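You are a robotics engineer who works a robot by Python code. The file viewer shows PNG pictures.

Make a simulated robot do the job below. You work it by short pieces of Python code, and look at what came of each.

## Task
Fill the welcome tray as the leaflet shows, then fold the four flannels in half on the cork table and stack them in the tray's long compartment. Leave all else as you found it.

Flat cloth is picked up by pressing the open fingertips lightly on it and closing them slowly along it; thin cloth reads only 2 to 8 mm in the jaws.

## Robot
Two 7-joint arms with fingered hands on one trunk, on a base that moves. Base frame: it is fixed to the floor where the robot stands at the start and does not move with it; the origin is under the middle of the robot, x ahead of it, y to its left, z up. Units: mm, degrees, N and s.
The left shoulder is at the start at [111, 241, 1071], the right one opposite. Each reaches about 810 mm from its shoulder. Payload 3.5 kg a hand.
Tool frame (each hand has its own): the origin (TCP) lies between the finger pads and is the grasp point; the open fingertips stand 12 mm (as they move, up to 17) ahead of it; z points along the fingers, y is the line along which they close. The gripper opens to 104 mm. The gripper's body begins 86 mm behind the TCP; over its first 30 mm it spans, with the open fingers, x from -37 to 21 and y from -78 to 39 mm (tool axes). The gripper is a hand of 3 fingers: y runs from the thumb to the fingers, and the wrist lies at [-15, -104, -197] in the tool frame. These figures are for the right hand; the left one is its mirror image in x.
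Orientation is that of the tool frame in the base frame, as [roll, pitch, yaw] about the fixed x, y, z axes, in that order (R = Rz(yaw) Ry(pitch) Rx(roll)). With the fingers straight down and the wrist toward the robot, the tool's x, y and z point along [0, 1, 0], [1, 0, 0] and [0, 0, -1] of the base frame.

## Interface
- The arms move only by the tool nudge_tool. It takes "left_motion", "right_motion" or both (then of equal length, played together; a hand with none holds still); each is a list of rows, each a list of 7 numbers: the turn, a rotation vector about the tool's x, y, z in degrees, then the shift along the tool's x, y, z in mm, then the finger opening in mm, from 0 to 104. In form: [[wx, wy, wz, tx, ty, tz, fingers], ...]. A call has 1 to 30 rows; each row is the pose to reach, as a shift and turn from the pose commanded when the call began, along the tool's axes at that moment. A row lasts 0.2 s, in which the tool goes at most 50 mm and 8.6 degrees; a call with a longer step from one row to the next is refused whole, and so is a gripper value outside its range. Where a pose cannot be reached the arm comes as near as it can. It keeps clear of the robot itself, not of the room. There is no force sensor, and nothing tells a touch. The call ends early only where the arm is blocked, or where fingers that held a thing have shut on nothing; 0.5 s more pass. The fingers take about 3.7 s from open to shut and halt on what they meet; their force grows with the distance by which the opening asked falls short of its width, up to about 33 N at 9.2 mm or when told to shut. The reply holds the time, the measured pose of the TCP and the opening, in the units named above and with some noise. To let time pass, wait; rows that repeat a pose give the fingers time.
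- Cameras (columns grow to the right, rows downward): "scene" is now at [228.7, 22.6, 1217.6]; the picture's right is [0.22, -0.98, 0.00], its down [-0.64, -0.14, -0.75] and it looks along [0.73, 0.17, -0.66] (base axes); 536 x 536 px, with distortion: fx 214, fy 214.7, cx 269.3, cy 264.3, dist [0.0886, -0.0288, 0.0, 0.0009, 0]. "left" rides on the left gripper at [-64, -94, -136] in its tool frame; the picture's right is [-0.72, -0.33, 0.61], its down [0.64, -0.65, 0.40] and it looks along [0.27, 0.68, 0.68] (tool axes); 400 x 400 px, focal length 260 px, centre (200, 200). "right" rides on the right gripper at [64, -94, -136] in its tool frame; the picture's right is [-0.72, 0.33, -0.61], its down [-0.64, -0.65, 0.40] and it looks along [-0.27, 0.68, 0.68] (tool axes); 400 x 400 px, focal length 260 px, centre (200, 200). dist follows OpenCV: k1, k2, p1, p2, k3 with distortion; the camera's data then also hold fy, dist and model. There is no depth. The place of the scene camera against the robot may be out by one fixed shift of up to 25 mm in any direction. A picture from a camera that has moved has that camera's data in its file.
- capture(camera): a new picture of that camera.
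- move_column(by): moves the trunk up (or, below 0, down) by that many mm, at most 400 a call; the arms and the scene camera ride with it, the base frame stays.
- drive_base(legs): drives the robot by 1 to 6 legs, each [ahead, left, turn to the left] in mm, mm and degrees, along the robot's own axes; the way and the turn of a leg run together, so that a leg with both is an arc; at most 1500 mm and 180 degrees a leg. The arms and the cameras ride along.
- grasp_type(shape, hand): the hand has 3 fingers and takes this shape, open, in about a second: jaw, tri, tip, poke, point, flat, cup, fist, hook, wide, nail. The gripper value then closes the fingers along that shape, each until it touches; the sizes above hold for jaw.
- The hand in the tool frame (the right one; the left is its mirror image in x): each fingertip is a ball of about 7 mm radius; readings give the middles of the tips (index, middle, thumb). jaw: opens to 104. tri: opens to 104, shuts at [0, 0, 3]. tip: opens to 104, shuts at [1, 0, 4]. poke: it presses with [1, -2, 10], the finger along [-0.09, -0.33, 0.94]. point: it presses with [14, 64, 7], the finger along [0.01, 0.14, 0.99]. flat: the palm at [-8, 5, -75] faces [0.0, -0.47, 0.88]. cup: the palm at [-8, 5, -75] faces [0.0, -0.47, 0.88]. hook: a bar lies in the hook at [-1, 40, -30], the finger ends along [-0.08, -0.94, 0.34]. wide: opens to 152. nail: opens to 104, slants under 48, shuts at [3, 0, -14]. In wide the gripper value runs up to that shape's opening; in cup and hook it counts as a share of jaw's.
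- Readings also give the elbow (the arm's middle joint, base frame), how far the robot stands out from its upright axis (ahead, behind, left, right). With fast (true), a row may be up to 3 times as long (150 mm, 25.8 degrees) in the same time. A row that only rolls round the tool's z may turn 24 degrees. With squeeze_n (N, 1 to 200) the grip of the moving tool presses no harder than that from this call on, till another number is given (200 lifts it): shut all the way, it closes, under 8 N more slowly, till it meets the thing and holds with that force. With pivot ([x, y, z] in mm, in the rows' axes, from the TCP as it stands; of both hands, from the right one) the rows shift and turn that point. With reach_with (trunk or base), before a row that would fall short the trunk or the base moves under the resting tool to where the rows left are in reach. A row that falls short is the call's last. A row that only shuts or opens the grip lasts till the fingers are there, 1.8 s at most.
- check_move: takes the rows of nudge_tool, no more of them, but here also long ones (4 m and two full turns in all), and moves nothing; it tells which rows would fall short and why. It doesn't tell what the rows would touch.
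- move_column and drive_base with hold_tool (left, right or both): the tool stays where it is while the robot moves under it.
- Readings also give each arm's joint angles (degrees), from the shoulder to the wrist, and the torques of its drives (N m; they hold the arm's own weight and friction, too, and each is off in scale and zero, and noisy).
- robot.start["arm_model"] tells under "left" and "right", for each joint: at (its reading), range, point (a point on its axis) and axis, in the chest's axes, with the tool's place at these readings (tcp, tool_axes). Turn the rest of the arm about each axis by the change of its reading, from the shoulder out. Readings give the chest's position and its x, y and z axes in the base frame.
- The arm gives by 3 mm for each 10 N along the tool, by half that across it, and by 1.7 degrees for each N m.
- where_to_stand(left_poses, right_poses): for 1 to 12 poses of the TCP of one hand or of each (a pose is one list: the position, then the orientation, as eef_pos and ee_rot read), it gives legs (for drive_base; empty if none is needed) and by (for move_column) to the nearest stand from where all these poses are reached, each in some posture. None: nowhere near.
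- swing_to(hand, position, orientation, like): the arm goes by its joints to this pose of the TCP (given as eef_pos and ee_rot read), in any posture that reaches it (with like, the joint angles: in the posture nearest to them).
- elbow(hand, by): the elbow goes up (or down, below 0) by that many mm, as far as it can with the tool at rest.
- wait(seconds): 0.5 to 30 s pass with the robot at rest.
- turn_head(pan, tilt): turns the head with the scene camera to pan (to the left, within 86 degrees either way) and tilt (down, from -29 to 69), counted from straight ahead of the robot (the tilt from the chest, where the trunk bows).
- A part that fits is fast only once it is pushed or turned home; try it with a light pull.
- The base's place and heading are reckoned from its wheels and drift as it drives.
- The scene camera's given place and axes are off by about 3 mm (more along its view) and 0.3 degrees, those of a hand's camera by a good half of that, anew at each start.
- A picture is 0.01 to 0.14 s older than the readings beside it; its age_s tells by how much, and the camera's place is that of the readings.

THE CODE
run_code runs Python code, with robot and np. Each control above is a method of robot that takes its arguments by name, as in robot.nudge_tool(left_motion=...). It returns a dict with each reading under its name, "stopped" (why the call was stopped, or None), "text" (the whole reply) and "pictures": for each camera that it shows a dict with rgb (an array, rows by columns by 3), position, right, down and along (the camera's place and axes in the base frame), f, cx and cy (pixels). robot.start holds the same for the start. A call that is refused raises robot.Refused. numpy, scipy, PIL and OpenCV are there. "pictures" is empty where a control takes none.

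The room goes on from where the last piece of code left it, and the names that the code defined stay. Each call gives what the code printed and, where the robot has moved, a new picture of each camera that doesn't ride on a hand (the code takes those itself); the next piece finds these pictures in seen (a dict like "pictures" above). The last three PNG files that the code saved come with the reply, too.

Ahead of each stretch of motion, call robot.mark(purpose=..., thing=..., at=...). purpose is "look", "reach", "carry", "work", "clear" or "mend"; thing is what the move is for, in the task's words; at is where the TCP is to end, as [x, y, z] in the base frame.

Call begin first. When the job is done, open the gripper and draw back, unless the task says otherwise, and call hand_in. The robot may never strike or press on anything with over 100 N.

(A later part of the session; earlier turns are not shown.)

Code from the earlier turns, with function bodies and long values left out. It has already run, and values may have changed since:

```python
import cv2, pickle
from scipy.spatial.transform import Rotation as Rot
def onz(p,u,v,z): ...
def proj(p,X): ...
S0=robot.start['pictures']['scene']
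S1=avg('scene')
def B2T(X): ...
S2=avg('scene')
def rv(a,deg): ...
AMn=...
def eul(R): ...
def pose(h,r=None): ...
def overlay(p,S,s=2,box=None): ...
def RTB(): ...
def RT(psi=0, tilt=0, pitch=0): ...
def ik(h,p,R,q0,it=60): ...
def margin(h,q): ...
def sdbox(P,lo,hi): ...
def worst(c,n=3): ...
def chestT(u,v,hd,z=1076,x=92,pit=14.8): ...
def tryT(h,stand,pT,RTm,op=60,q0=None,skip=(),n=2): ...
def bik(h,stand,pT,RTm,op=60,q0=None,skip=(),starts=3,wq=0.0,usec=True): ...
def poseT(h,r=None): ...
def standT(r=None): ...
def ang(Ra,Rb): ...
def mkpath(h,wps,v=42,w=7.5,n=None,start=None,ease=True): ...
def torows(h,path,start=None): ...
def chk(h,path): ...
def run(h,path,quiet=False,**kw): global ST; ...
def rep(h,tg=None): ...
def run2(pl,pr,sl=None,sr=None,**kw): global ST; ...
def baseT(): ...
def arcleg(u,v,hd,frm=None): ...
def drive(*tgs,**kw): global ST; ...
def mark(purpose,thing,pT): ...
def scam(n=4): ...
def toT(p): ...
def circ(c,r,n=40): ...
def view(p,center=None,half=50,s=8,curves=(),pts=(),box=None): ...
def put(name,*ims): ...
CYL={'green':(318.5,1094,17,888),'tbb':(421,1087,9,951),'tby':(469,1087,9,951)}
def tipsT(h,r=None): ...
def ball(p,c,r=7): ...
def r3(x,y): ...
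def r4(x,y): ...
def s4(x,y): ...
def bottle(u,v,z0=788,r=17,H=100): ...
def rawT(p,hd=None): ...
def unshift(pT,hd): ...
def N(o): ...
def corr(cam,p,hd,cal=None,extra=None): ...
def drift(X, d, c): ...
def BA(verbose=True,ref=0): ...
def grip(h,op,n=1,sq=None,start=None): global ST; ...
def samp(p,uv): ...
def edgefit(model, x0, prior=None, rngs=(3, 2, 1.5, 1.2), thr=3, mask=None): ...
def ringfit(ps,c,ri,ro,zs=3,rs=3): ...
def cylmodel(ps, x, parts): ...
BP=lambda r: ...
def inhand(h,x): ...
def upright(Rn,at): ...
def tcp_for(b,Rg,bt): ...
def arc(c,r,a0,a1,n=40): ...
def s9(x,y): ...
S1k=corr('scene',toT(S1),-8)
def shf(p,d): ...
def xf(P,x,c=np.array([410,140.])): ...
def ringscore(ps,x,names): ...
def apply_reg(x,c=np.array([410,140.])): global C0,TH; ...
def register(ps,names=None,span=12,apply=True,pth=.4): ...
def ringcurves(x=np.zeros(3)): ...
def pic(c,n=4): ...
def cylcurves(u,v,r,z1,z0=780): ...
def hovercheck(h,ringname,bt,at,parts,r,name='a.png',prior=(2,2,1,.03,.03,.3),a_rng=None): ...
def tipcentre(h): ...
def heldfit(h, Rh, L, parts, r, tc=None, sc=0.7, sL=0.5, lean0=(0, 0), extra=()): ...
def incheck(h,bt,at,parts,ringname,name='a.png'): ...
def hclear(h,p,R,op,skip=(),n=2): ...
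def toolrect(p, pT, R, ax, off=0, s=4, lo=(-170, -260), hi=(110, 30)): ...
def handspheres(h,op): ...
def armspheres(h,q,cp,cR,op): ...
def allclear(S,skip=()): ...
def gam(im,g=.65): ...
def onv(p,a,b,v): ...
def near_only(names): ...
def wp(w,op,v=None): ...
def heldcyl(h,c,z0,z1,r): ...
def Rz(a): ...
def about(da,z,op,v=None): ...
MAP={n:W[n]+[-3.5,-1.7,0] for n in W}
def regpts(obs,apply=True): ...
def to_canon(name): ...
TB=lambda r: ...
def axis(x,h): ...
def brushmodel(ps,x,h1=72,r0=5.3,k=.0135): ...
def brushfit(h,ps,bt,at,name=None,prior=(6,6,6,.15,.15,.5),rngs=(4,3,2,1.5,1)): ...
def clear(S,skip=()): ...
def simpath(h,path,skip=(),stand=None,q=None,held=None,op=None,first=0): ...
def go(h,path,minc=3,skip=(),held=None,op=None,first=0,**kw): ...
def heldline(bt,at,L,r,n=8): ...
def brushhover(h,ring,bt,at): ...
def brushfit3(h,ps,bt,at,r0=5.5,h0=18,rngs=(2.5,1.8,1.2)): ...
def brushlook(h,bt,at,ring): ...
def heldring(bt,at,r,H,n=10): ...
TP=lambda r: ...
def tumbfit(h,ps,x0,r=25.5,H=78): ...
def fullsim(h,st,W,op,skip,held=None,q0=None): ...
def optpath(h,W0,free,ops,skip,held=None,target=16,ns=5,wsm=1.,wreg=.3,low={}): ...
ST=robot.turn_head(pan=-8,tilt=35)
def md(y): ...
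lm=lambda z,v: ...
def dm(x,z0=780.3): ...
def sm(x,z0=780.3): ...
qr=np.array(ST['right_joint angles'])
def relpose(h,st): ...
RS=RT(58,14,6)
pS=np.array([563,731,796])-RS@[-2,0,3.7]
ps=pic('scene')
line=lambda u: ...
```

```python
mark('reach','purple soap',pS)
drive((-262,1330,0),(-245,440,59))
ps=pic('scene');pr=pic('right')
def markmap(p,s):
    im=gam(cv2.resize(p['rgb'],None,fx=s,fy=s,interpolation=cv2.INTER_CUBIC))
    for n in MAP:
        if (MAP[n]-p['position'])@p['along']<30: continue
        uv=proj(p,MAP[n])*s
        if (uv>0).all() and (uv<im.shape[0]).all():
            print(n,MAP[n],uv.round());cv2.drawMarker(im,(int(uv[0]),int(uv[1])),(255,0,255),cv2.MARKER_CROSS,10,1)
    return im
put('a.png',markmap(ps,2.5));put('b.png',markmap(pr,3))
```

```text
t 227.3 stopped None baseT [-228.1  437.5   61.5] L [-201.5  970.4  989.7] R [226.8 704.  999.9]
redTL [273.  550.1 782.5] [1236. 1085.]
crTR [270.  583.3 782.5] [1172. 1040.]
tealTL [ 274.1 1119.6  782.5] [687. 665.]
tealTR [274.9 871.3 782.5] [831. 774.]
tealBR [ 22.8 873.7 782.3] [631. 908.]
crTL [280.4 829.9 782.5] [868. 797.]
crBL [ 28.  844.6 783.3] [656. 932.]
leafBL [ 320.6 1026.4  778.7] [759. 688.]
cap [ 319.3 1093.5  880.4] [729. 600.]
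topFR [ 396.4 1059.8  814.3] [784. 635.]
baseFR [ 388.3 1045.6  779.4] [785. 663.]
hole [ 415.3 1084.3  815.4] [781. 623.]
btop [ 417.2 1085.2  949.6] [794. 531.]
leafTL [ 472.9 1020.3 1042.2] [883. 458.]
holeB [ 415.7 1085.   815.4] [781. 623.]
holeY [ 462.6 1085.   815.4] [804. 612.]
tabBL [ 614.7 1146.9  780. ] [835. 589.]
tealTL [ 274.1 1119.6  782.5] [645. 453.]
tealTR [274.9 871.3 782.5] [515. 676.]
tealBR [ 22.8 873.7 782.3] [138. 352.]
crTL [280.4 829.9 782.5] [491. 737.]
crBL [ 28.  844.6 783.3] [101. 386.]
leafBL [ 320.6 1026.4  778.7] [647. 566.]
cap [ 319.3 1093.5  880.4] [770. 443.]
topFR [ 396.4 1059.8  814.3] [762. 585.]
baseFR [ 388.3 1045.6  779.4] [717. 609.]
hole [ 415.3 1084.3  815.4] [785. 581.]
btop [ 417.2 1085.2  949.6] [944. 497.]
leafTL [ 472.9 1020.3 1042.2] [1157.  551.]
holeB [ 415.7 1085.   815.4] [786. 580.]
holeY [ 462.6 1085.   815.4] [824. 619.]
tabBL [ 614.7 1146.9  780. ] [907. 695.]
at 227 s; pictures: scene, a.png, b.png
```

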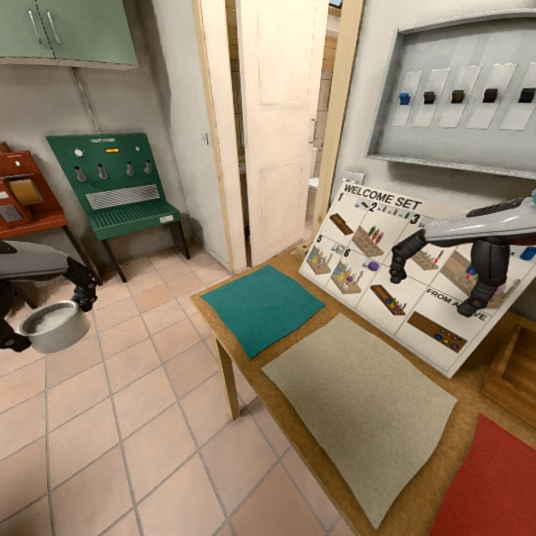

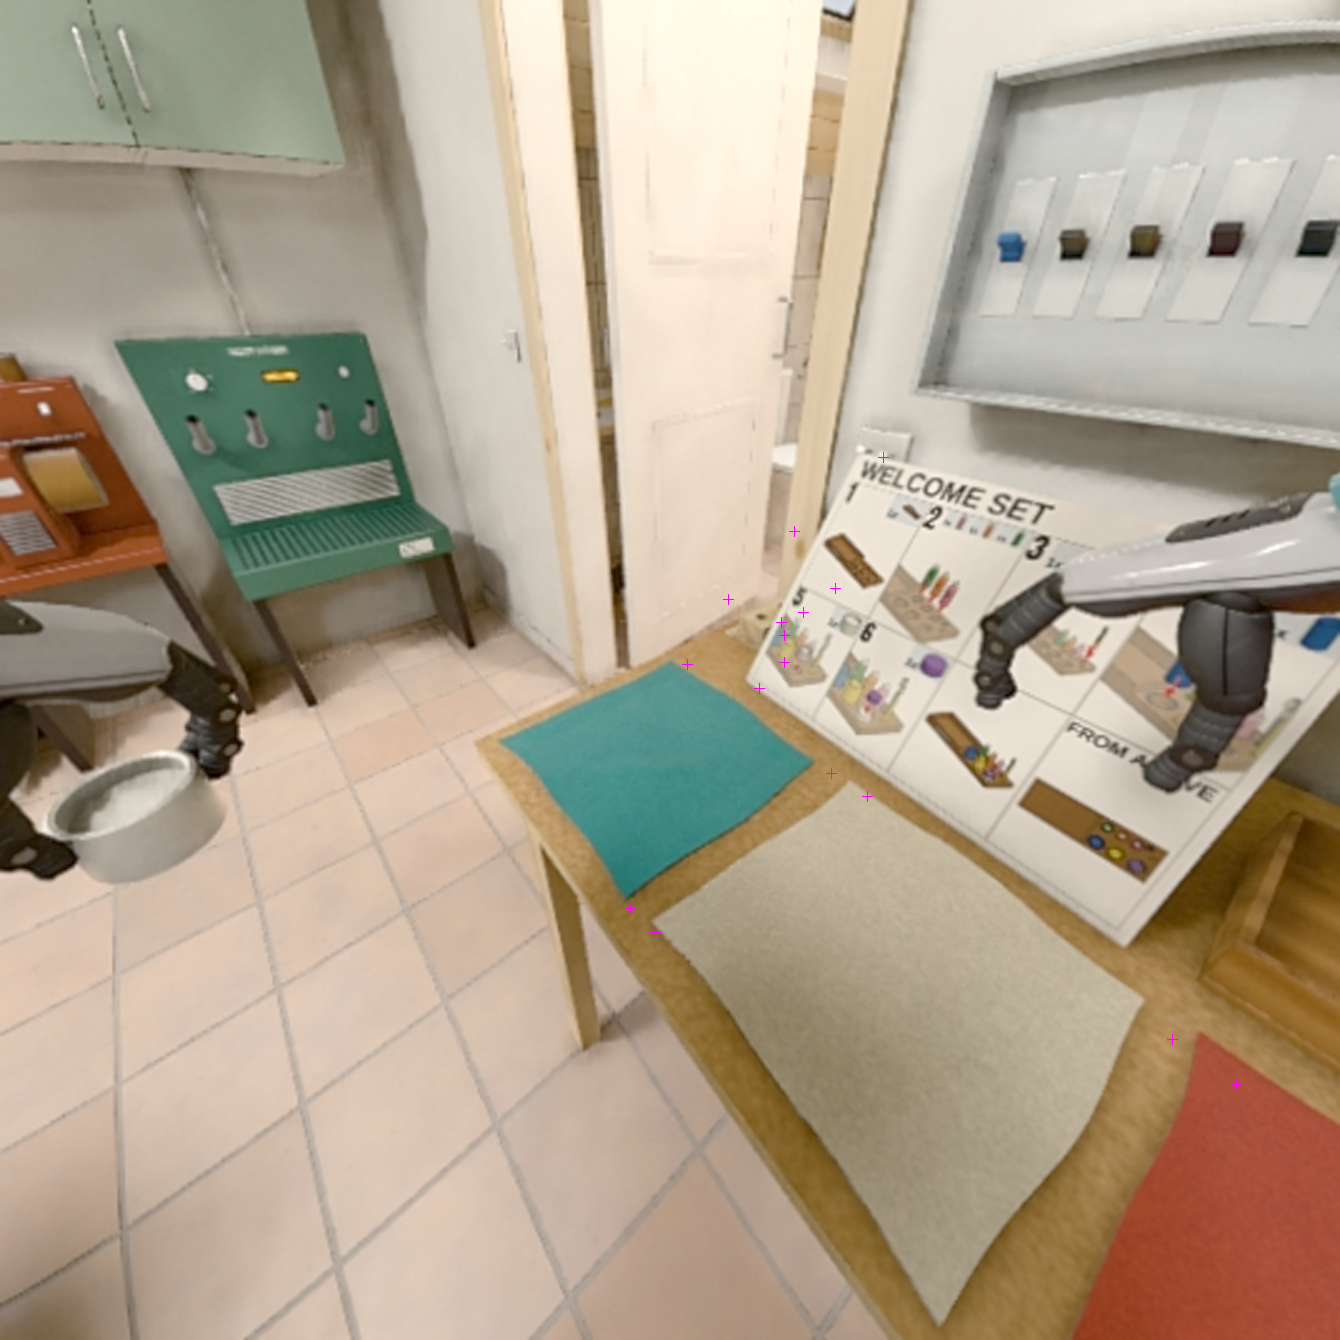

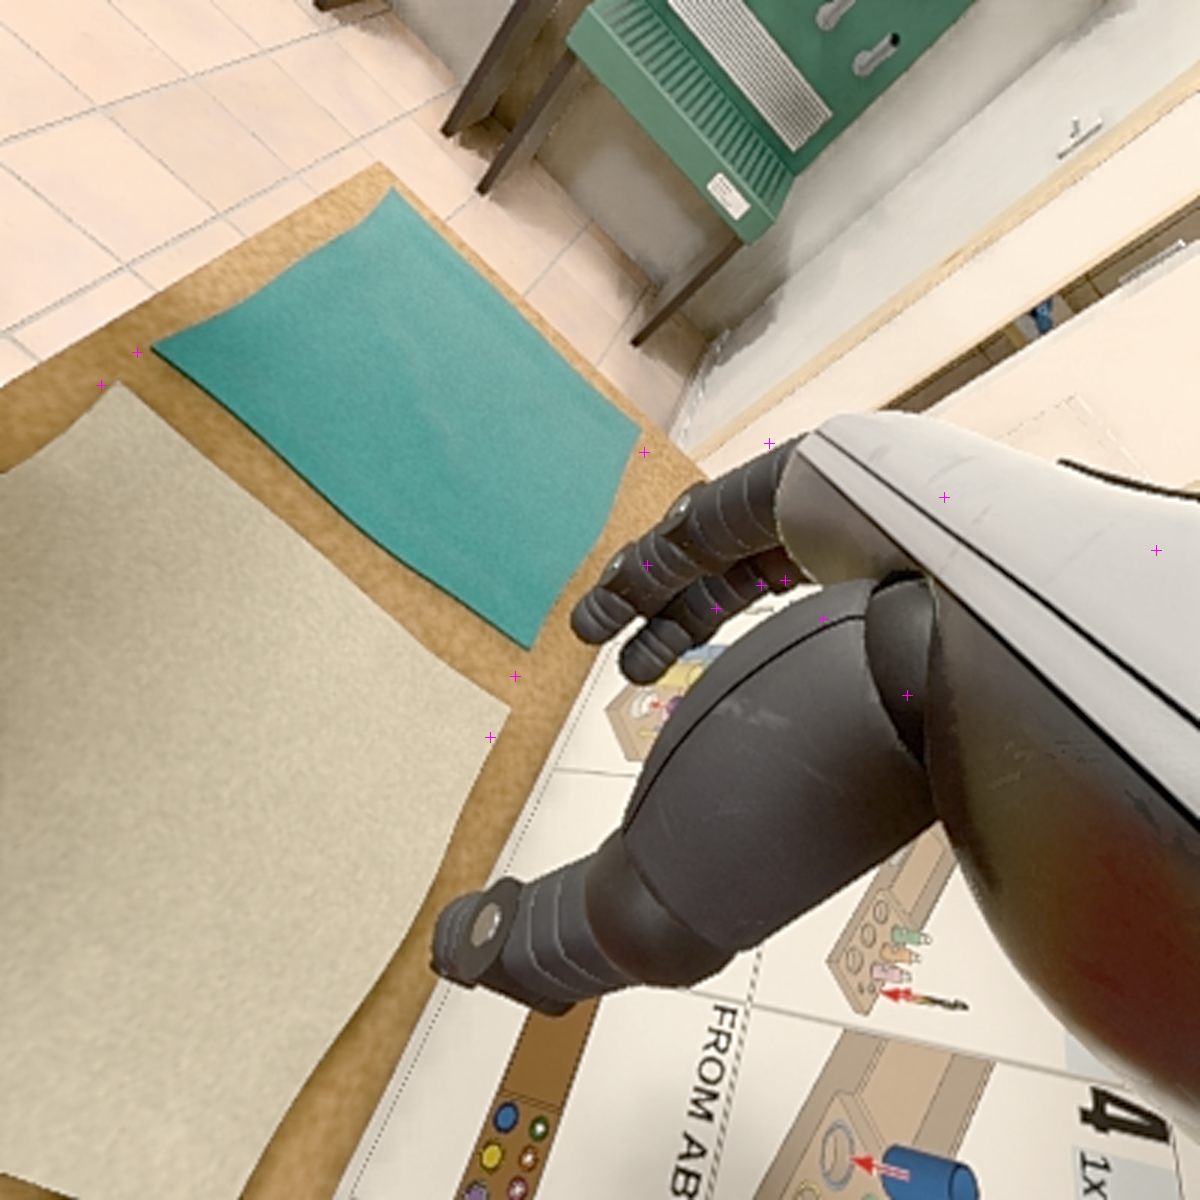

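```python
regpts([('redTL',ps,1199/2.5,1032/2.5),('crTR',ps,1146/2.5,1000/2.5),('tealTR',ps,814/2.5,761/2.5),('crTL',ps,851/2.5,782/2.5),('crBL',ps,653/2.5,920/2.5),('tealBR',ps,626/2.5,899/2.5),
 ('tealTL',pr,643/3,428/3),('tealTR',pr,529/3,651/3),('tealBR',pr,150/3,347/3),('crTL',pr,512/3,709/3),('crBL',pr,118/3,380/3)])
ps=pic('scene');pr=pic('right')
print(baseT(),poseT('right')[0]); print('leaf BR',onz(ps,1125/2.5,947/2.5,780.5),'BL',onz(ps,747/2.5,682/2.5,780.5))
p0,R0=poseT('right');hd=Rot.from_matrix(R0@RT().T).as_euler('zyx',degrees=True)[0];print(hd)
Wr=[[320,545,975,74,4,5],[440,505,930,63,9,10],[520,590,878,60,12,9],[*(pS+[0,-4,26]),58,14,6]]
path=mkpath('right',[wp(w,62) for w in Wr]+[(pS,RS,62)])
simpath('right',path,skip=('soap','table'))
for i in range(len(path)): simpath('right',path[:i+1],skip=('soap','table'),first=i)
```

```text
reg [ 2.76 17.16  3.02] res [ 1.57  1.24 -1.55 -1.47  0.53  0.25  0.05 -0.05 -0.54  0.76 -0.07  0.49 -0.43 -0.09  0.57 -0.18  0.44 -0.38 -0.25  0.24  0.55  0.14  1.51]
[-251.7  442.8   58.5] [216.6 685.  999.9]
leaf BR [302.6 602.6 780.5] BL [ 322.4 1019.9  780.5]
87.97017918641133
 sim right rows 17 ikerr 0.2 margin 12 q [ 86.  51. -66.  26. 113. -53. -37.] [('leaflet', 8, (13, 38)), ('wall', 15, (15, 13)), ('strut', 19, (16, 38)), ('fuse', 22, (12, 37))]
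 sim right rows 1 ikerr 0.1 margin 13 q [102.  84. -59. 131.  96. -76.  21.] [('leaflet', 157, (0, 9)), ('keyhandle', 171, (0, 47)), ('key', 173, (0, 47)), ('blue', 173, (0, 47))]
 sim right rows 2 ikerr 0.1 margin 12 q [100.  96. -59. 132. 100. -72.  16.] [('leaflet', 135, (1, 9)), ('strut', 156, (1, 12)), ('traylong', 166, (1, 18)), ('keyhandle', 172, (1, 47))]
 sim right rows 3 ikerr 0.1 margin 12 q [ 99. 105. -61. 131. 104. -67.   8.] [('leaflet', 110, (2, 9)), ('strut', 133, (2, 12)), ('traylong', 150, (2, 18)), ('fusehandle', 167, (2, 35))]
 sim right rows 4 ikerr 0.1 margin 12 q [100. 112. -65. 129. 107. -64.   1.] [('leaflet', 82, (3, 9)), ('strut', 117, (3, 13)), ('traylong', 136, (3, 18)), ('fusehandle', 151, (3, 35))]
 sim right rows 5 ikerr 0.1 margin 12 q [101. 115. -69. 125. 109. -62.  -4.] [('leaflet', 55, (4, 9)), ('strut', 108, (4, 13)), ('traylong', 124, (4, 18)), ('fusehandle', 137, (4, 33))]
 sim right rows 6 ikerr 0.1 margin 12 q [102. 117. -74. 119. 110. -59. -10.] [('leaflet', 31, (5, 11)), ('strut', 105, (5, 13)), ('traylong', 112, (5, 18)), ('fusehandle', 120, (5, 32))]
 sim right rows 7 ikerr 0.1 margin 12 q [104. 116. -79. 111. 112. -57. -16.] [('leaflet', 28, (6, 3)), ('traylong', 97, (6, 18)), ('key', 97, (6, 37)), ('fuse', 104, (6, 31))]
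 sim right rows 8 ikerr 0.1 margin 12 q [106. 114. -84. 103. 114. -55. -21.] [('leaflet', 41, (7, 4)), ('key', 65, (7, 37)), ('traylong', 81, (7, 18)), ('fuse', 89, (7, 31))]
 sim right rows 9 ikerr 0.1 margin 12 q [107. 110. -88.  95. 116. -54. -24.] [('key', 38, (8, 37)), ('leaflet', 58, (8, 4)), ('traylong', 66, (8, 18)), ('fuse', 87, (8, 32))]
 sim right rows 10 ikerr 0.1 margin 12 q [107. 102. -91.  87. 117. -51. -25.] [('key', 23, (9, 37)), ('traylong', 50, (9, 18)), ('leaflet', 63, (9, 27)), ('fuse', 77, (9, 35))]
 sim right rows 11 ikerr 0.1 margin 12 q [105.  95. -93.  79. 120. -48. -26.] [('traylong', 34, (10, 18)), ('key', 39, (10, 37)), ('fuse', 60, (10, 37)), ('leaflet', 69, (10, 28))]
 sim right rows 12 ikerr 0.1 margin 12 q [101.  87. -92.  72. 122. -46. -27.] [('traylong', 24, (11, 18)), ('fuse', 36, (11, 37)), ('wall', 53, (11, 13)), ('key', 56, (11, 41))]
 sim right rows 13 ikerr 0.1 margin 12 q [ 97.  78. -88.  62. 122. -47. -27.] [('leaflet', 17, (12, 38)), ('fuse', 22, (12, 37)), ('wall', 37, (12, 13)), ('traylong', 50, (12, 20))]
 sim right rows 14 ikerr 0.1 margin 12 q [ 94.  68. -83.  50. 120. -49. -28.] [('leaflet', 8, (13, 38)), ('wall', 24, (13, 13)), ('fuse', 30, (13, 37)), ('strut', 49, (13, 18))]
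 sim right rows 15 ikerr 0.1 margin 12 q [ 91.  58. -77.  36. 118. -52. -31.] [('wall', 17, (14, 13)), ('leaflet', 19, (14, 42)), ('strut', 33, (14, 38)), ('plate', 44, (14, 18))]
 sim right rows 16 ikerr 0.1 margin 12 q [ 88.  53. -71.  29. 115. -53. -34.] [('leaflet', 9, (15, 42)), ('wall', 15, (15, 13)), ('strut', 23, (15, 38)), ('plate', 30, (15, 18))]
 sim right rows 17 ikerr 0.2 margin 12 q [ 86.  51. -66.  26. 113. -53. -37.] [('leaflet', 8, (16, 42)), ('wall', 15, (16, 13)), ('strut', 19, (16, 38)), ('plate', 22, (16, 18))]
at 227 s; pictures: none, as the robot has not moved
```

```python
Wr=[[320,545,975,74,4,5],[440,500,925,63,9,10],[532,585,872,61,12,9],[*(pS+[0,-6,24]),58,14,7]]
path=mkpath('right',[wp(w,62) for w in Wr[:3]]+[wp(Wr[3],62,30)])
mark('reach','purple soap',pS)
go('right',path,minc=9)
pr=pic('right');ps=pic('scene')
cv=cylcurves(563,731,21,803)
put('a.png',gam(view(pr,box=(0,0,400,400),s=2,curves=cv)),gam(view(pr,[563,731,795],57,7)))
```

```text
sim right rows 18 ikerr 0.1 margin 12 q [ 86.  56. -67.  34. 112. -52. -32.] [('key', 13, (9, 37)), ('soap', 15, (16, 9)), ('wall', 16, (17, 13)), ('leaflet', 17, (17, 42))]
t 231.9 right stopped None T [561.4 725.8 824.5] open 62.2 q [95.9, 57.2, -92.7, 35.0, 132.3, -47.2, -35.6] chest [-207.2  522.3 1076.8] ('err', array([-0.5,  0.6,  0.4]), np.float64(0.22))
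box (0, 0, 400, 400) s 2
box (115, 207, 229, 321) s 7
at 232 s; pictures: scene, a.png
```

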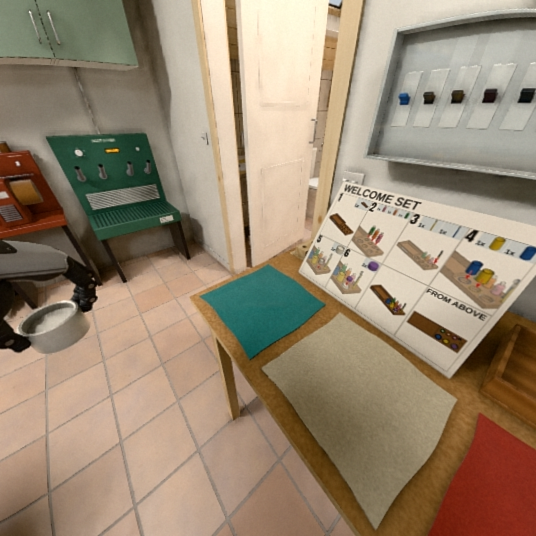

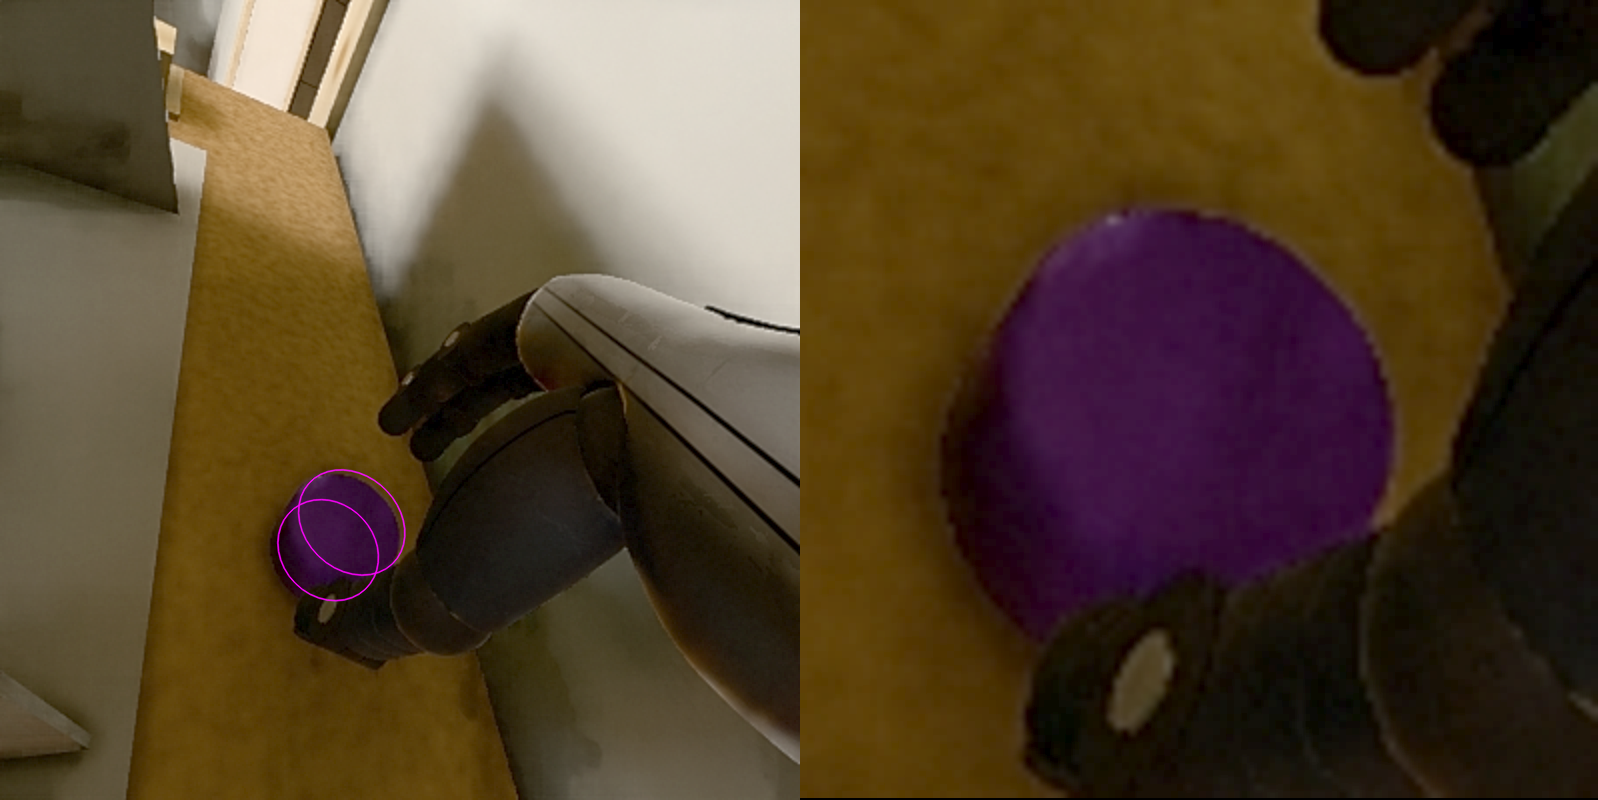

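```python
cp,cR=standT();print(worst(clear(armspheres('right',np.array(ST['right_joint angles']),cp,cR,62),('soap',)),5),B2T(ST['right_elbow']))
Rs1=pr
def sm(x,z0=780.3):
    b=np.array([x[0],x[1],z0,0,0])
    return cylmodel([pr],b,[('side',x[2],3,x[3]-3),('near',x[2],0,0),('far',x[2],x[3],0)])
xs=edgefit(sm,[560,730,21.2,23],[8,8,1,1],rngs=(3,2,1.5,1.2));print(np.round(xs,2).tolist())
put('a.png',gam(view(pr,[561.3,729,792],50,8,curves=[c for _,c in sm(xs)])),gam(view(ps,box=(280,150,536,406),s=3.1,curves=[np.linspace([302.6,602.6,780.5],[451,603,1045],20),np.linspace([471,1020,1045],[451,603,1045],20),np.linspace([471,1020,1045],[322,1020,780.5],20)])))
```

```text
[('leaflet', 16, 42), ('wall', 16, 13), ('strut', 28, 38), ('table', 29, 18), ('plate', 35, 18)] [ 307.8  446.4 1042. ]
  edgefit n [22, 7, 12, 18] med px 0.19
[559.11, 729.45, 20.49, 23.11]
box (119, 218, 219, 318) s 8
box (280, 150, 536, 406) s 3.1
at 232 s; pictures: a.png
```

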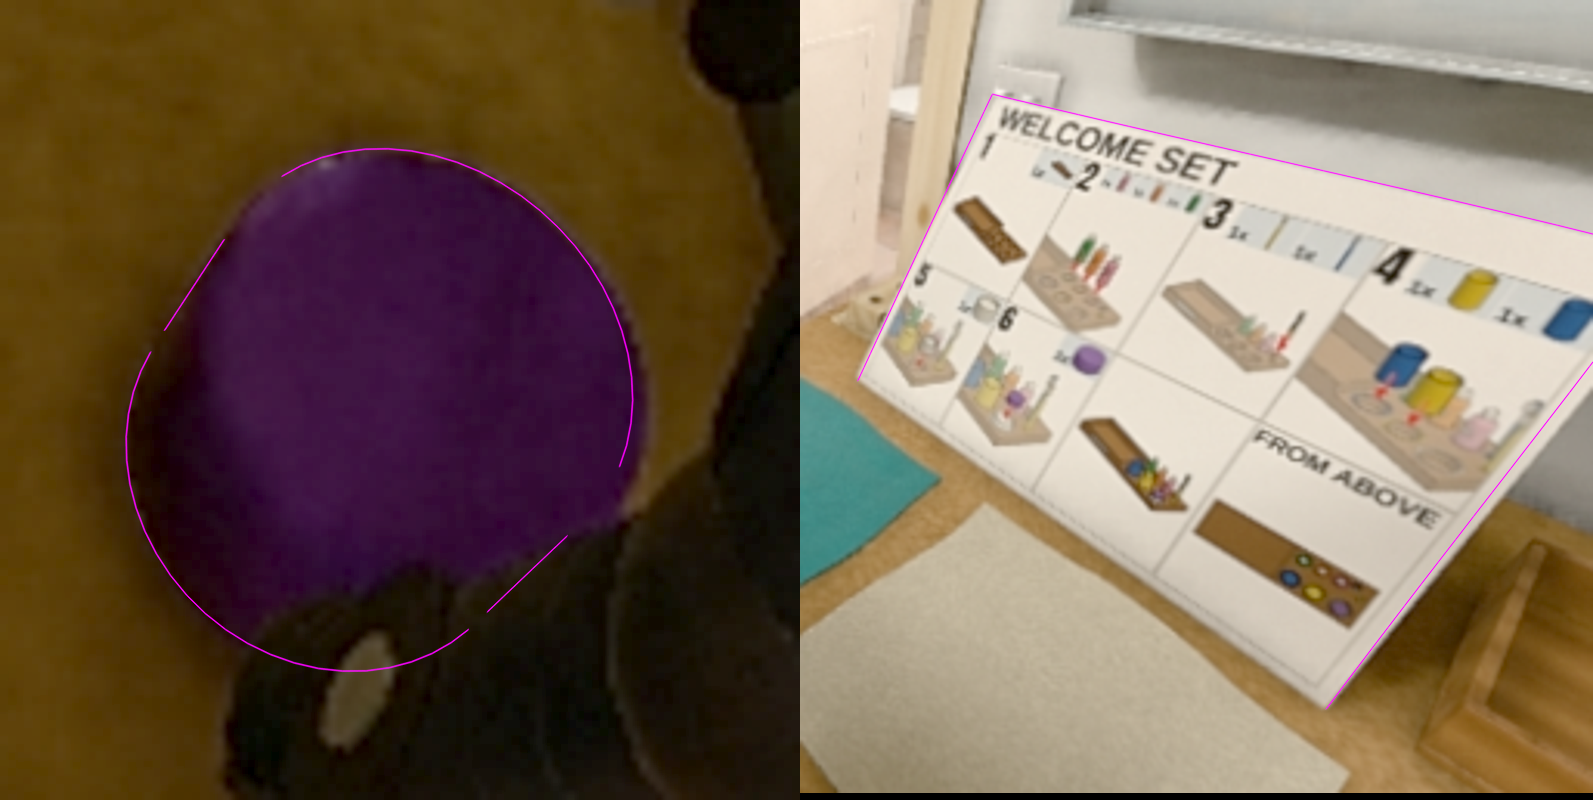

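```python
def sm(x,z0=780.3):
    b=np.array([x[0],x[1],z0,0,0])
    o=cylmodel([pr],b,[('side',x[2],3,x[3]-3),('near',x[2],0,0),('far',x[2],x[3],0)])
    return [(p,c[k]) for (p,c),k in zip(o,keep) if k.sum()>3]
o=cylmodel([pr],np.array([560,729,780.3,0,0]),[('side',21.3,3,20),('near',21.3,0,0),('far',21.3,23,0)])
keep=[(lambda uv:(uv[:,1]<218+(600-(uv[:,0]-119)*8*0.27+20)/8))(proj(p,c)) for p,c in o];print([k.sum() for k in keep])
xs=edgefit(sm,[560,729,21.3,23],[8,8,1,1],rngs=(3,2,1.5,1.2));print(np.round(xs,2).tolist())
put('a.png',gam(view(pr,[561.3,729,792],50,8,curves=[c for _,c in sm(xs)]+[circ([xs[0],xs[1],780.3+xs[3]],xs[2])])))
```

```text
[np.int64(25), np.int64(0), np.int64(10), np.int64(23)]
  edgefit n [22, 9, 23] med px 0.15
[560.42, 729.16, 21.75, 21.18]
box (119, 218, 219, 318) s 8
at 232 s; pictures: a.png
```

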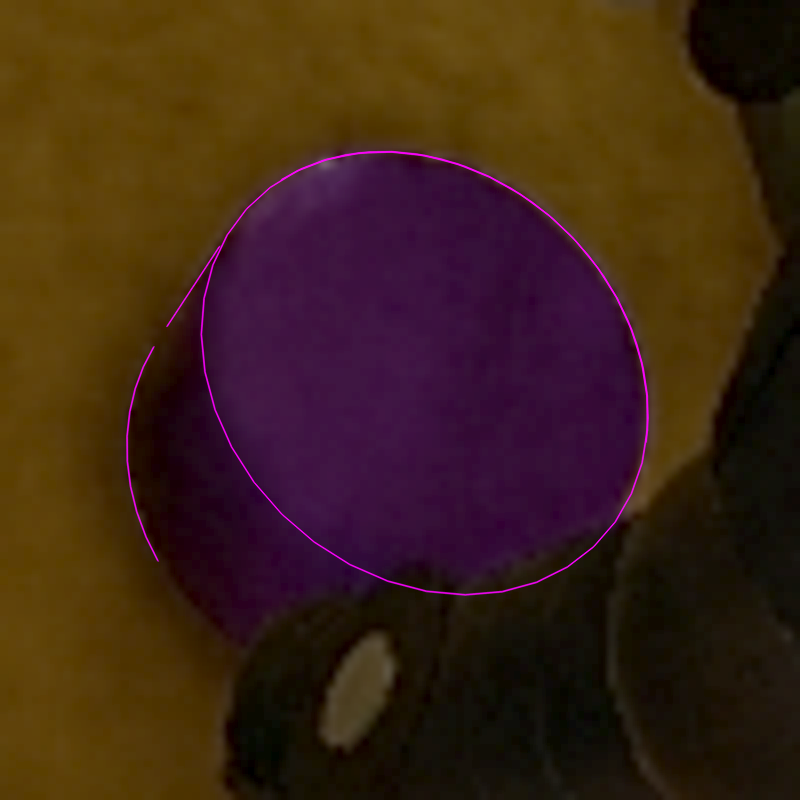

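```python
CYL['soap']=(560.4,729.2,21.7,802)
tp=np.array([[6,23,3.3],[-11,23,4.6],[0,-27,3.1]])
for ori in [(58,14,6),(58,14,4),(58,12,4),(58,12,3),(56,14,3)]:
    R=RT(*ori);dz=(tp@R.T)[:,2];p=np.array([560.4,729.2,795])-R@[-2,-1,3.7];p[2]=798.5-dz.max()
    print(ori,p,p[2]+dz)
    path=mkpath('right',[(p+[0,0,10],R,62,12),(p,R,58,12)]);simpath('right',path,skip=('soap',))
```

```text
(58, 14, 6) [559.8 730.2 797.8] [798.5 793.2 792. ]
 sim right rows 4 ikerr 0.1 margin 26 q [ 85.  52. -66.  28. 113. -52. -36.] [('table', 3, (3, 18)), ('leaflet', 10, (1, 42)), ('wall', 17, (0, 13)), ('strut', 18, (3, 38))]
(58, 14, 4) [559.9 730.4 798.6] [798.5 793.1 793.8]
 sim right rows 4 ikerr 0.4 margin 20 q [ 87.  49. -67.  22. 112. -55. -37.] [('leaflet', 2, (2, 42)), ('table', 5, (3, 18)), ('wall', 17, (0, 13)), ('strut', 18, (3, 38))]
(58, 12, 4) [559.8 730.4 798.9] [798.5 793.7 794. ]
 sim right rows 4 ikerr 0.1 margin 27 q [ 87.  52. -70.  29. 111. -52. -33.] [('leaflet', 2, (2, 42)), ('table', 5, (3, 18)), ('strut', 12, (3, 38)), ('wall', 17, (0, 13))]
(58, 12, 3) [559.8 730.5 799.3] [798.5 793.7 794.8]
 sim right rows 4 ikerr 0.2 margin 24 q [ 88.  50. -70.  26. 111. -54. -34.] [('leaflet', -2, (2, 42)), ('table', 6, (3, 18)), ('strut', 12, (3, 38)), ('wall', 17, (0, 13))]
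(56, 14, 3) [560.  730.4 799. ] [798.5 793.1 794.6]
 sim right rows 4 ikerr 0.2 margin 23 q [ 88.  50. -69.  25. 112. -54. -32.] [('leaflet', 1, (2, 42)), ('table', 6, (3, 18)), ('strut', 14, (3, 38)), ('wall', 16, (1, 13))]
at 232 s; pictures: none, as the robot has not moved
```

```python
RS=RT(58,13.5,5);dz=(tp@RS.T)[:,2];pS=np.array([560.4,729.2,795])-RS@[-2,-1,3.7];pS[2]=798.3-dz.max()
path=mkpath('right',[(pS+[0,-1,10],RS,62,12),(pS,RS,56,12)])
go('right',path,minc=2,skip=('soap',))
grip('right',0,sq=10)
pr=pic('right');Rs2=pr
btS,atS=inhand('right',np.array([560.4,729.2,780.3,0,0]));print(btS,atS,tipcentre('right'))
put('a.png',gam(view(pr,box=(80,160,280,360),s=4,curves=cylcurves(560.4,729.2,21.7,802))),gam(view(pr,box=(80,160,280,360),s=4)))
```

```text
sim right rows 4 ikerr 0.1 margin 25 q [ 86.  51. -67.  27. 113. -53. -35.] [('table', 4, (3, 18)), ('leaflet', 7, (3, 42)), ('strut', 16, (3, 38)), ('wall', 17, (0, 13))]
t 233.1 right stopped None T [559.5 730.9 798. ] open 56.4 q [92.6, 51.8, -90.8, 26.3, 133.4, -49.4, -39.0] chest [-207.3  522.2 1076.9] ('err', array([-0.4,  0.6, -0.1]), np.float64(0.3))
t 234.6 right stopped None T [559.5 730.8 798. ] open 36.8 q [92.6, 51.8, -90.9, 26.3, 133.3, -49.3, -38.9] chest [-207.2  522.2 1076.8] 
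 tips [[6.4, 23.3, 4.5], [-10.8, 25.2, 3.8], [-0.2, -27.6, 2.8]]
[-5.7 -2.5 16.7] [ 0.2  0.1 -1. ] (array([-5. , -1.1,  3.7]), np.float64(26.931576470983753))
box (80, 160, 280, 360) s 4
box (80, 160, 280, 360) s 4
at 235 s; pictures: scene, a.png
```

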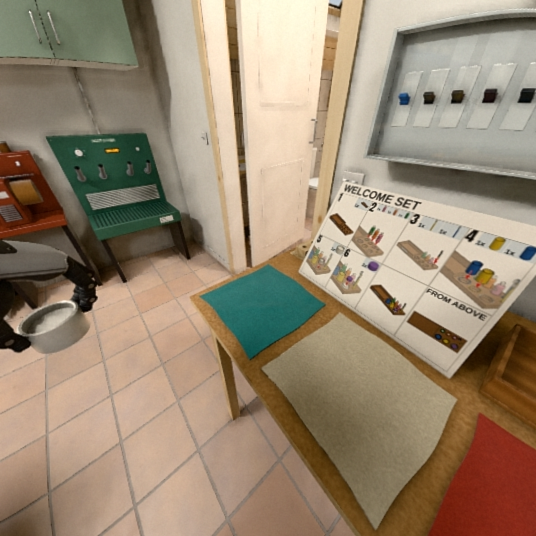

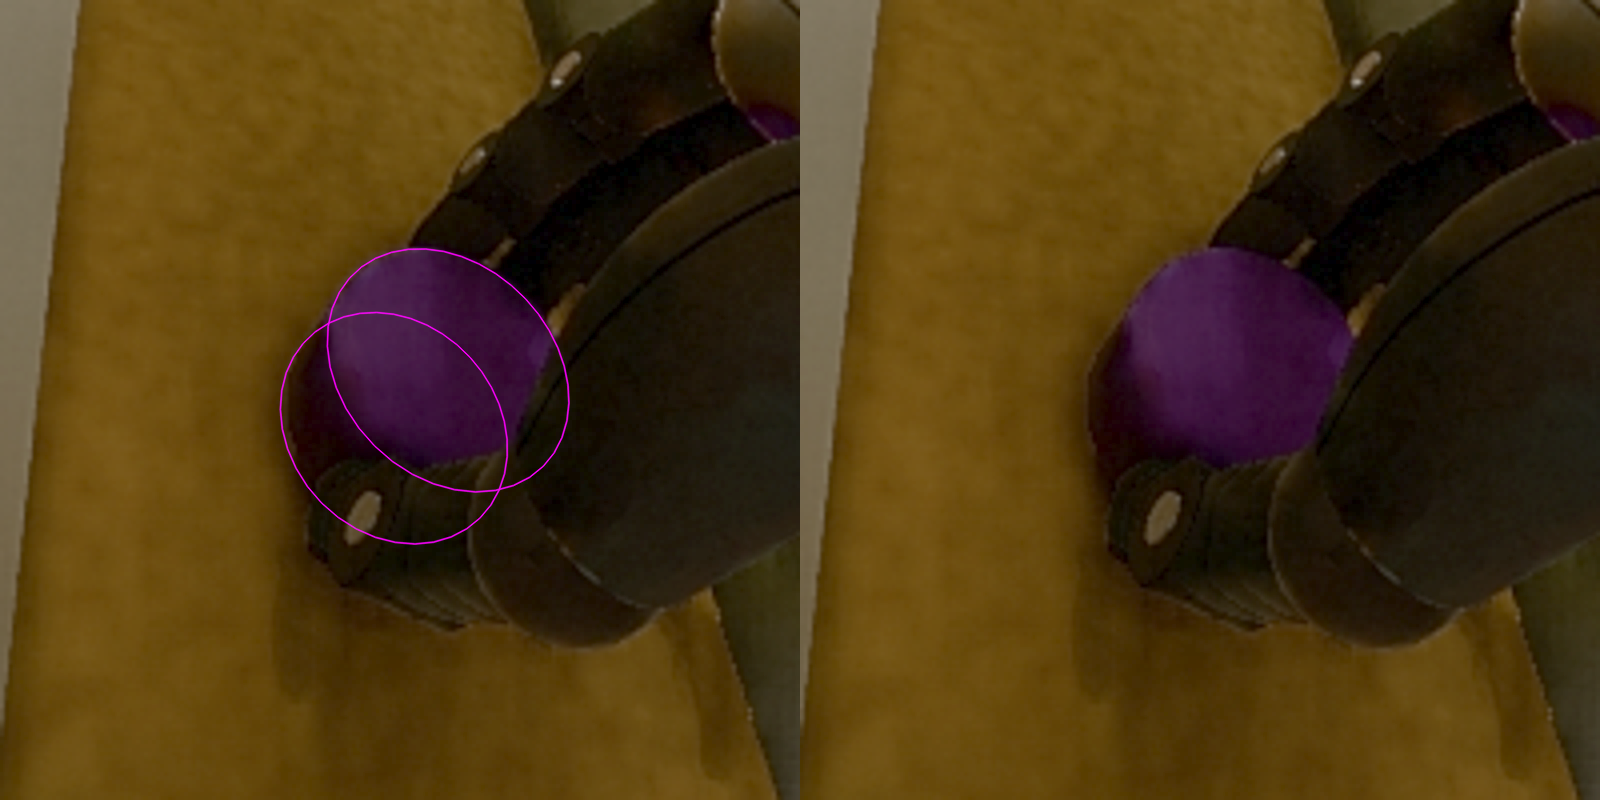

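```python
HS=heldring(btS,atS,21.7,22);del CYL['soap']
p0,R0=poseT('right')
path=mkpath('right',[(p0+[1,-4,22],RT(58,14,7),0,16),wp([532,585,872,61,13,9],0),wp([440,505,915,63,12,8],0),wp([345,505,965,72,13,5],0)],v=40)
mark('carry','purple soap',[360.9,56.7,840])
go('right',path,held=HS,op=40,first=1,minc=6)
pr=pic('right');ps=pic('scene')
put('a.png',gam(view(Rs2,box=(80,160,280,360),s=4)),gam(view(pr,box=(80,160,280,360),s=4)))
print(ST['right_fingertips'],ST['left_opening'])
```

```text
sim right rows 13 ikerr 0.1 margin 27 q [101. 119. -74. 114. 121. -64. -17.] [('key', 12, (7, 37)), ('leaflet', 15, (3, 38)), ('wall', 19, (1, 31)), ('table', 23, (1, 57))]
t 237.6 right stopped None T [344.  506.2 966.8] open 35.9 q [106.5, 117.7, -76.6, 114.4, 117.9, -66.7, -14.0] chest [-207.5  521.7 1078.2] ('err', array([-1. ,  1.2,  1.8]), np.float64(0.58))
box (80, 160, 280, 360) s 4
box (80, 160, 280, 360) s 4
[[6.2, 23.4, 4.6], [-11.2, 23.7, 4.4], [-0.2, -27.6, 2.8]] 48.8
at 238 s; pictures: scene, a.png
```

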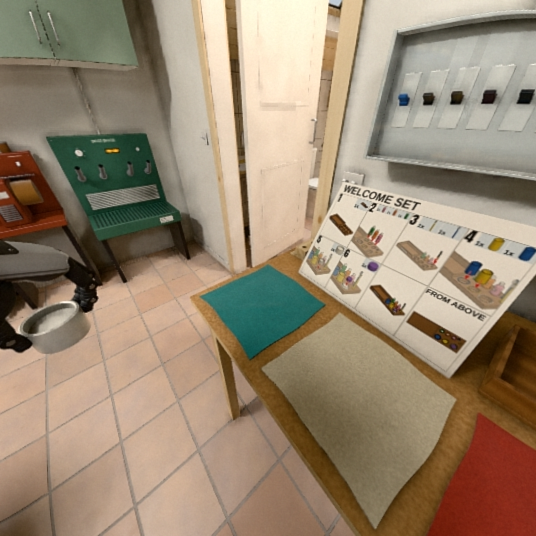

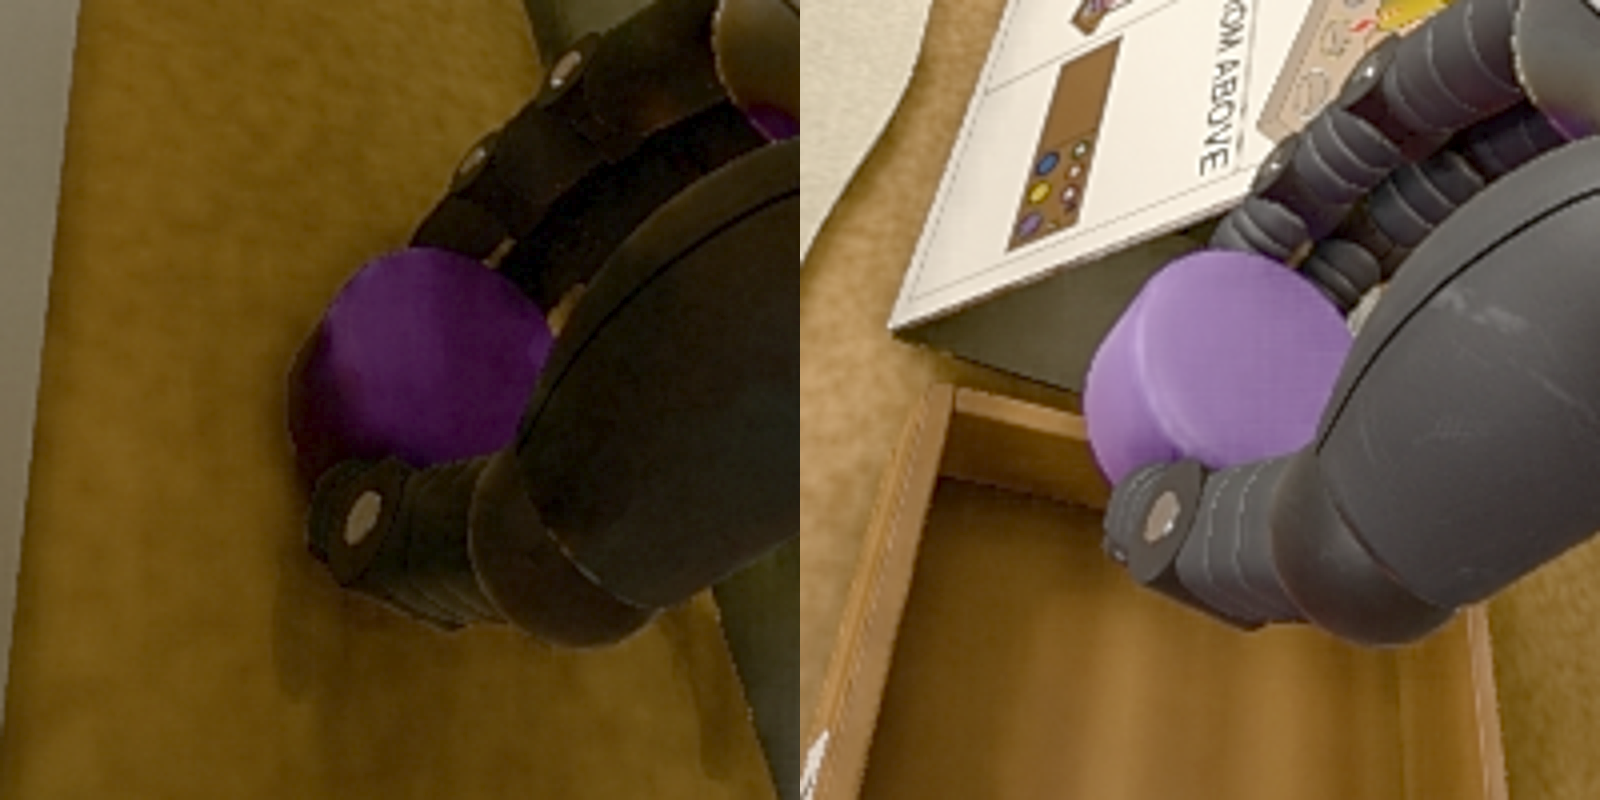

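```python
mark('carry','white dish',[360.9,56.7,825])
drive((-292,150,0))
ps=pic('scene');pl=pic('left');pr=pic('right')
put('a.png',markmap(ps,2.5));put('b.png',gam(view(pl,box=(0,0,400,400),s=2)),gam(view(pr,box=(0,0,400,400),s=2)))
```

```text
t 240.5 stopped None baseT [-298.6  149.2   -2.3] L [193.1 357.1 990.6] R [  47.3 -343.1  966.5]
purTR [270.5  15.  783.1] [733. 819.]
redBR [ 24.2 304.1 782.3] [ 319. 1306.]
redTL [273.  550.1 782.5] [ 85. 929.]
redTR [274.6 303.1 784.2] [421. 867.]
purTL [279.1 262.3 782.7] [470. 855.]
purBL [ 27.5 273.5 782.7] [ 384. 1280.]
crTR [270.  583.3 782.5] [ 34. 940.]
crBR [ 17.3 594.5 782.2] [ 161. 1064.]
rwhite [359.9  56.5 813.5] [674. 739.]
ryellow [360.3 140.2 813.3] [596. 749.]
rpink [454.7 100.8 810.9] [624. 691.]
rty [436.9  28.2 808.9] [685. 695.]
rtb [466.7  58.7 812.4] [656. 681.]
pinktop [556.4 501.2 884.2] [256. 628.]
tealTL [ 274.1 1119.6  782.5] [1059.  558.]
cap [ 319.3 1093.5  880.4] [1145.  584.]
btop [ 417.2 1085.2  949.6] [297. 681.]
leafTL [ 472.9 1020.3 1042.2] [ 55. 621.]
box (0, 0, 400, 400) s 2
box (0, 0, 400, 400) s 2
at 240 s; pictures: scene, a.png, b.png
```

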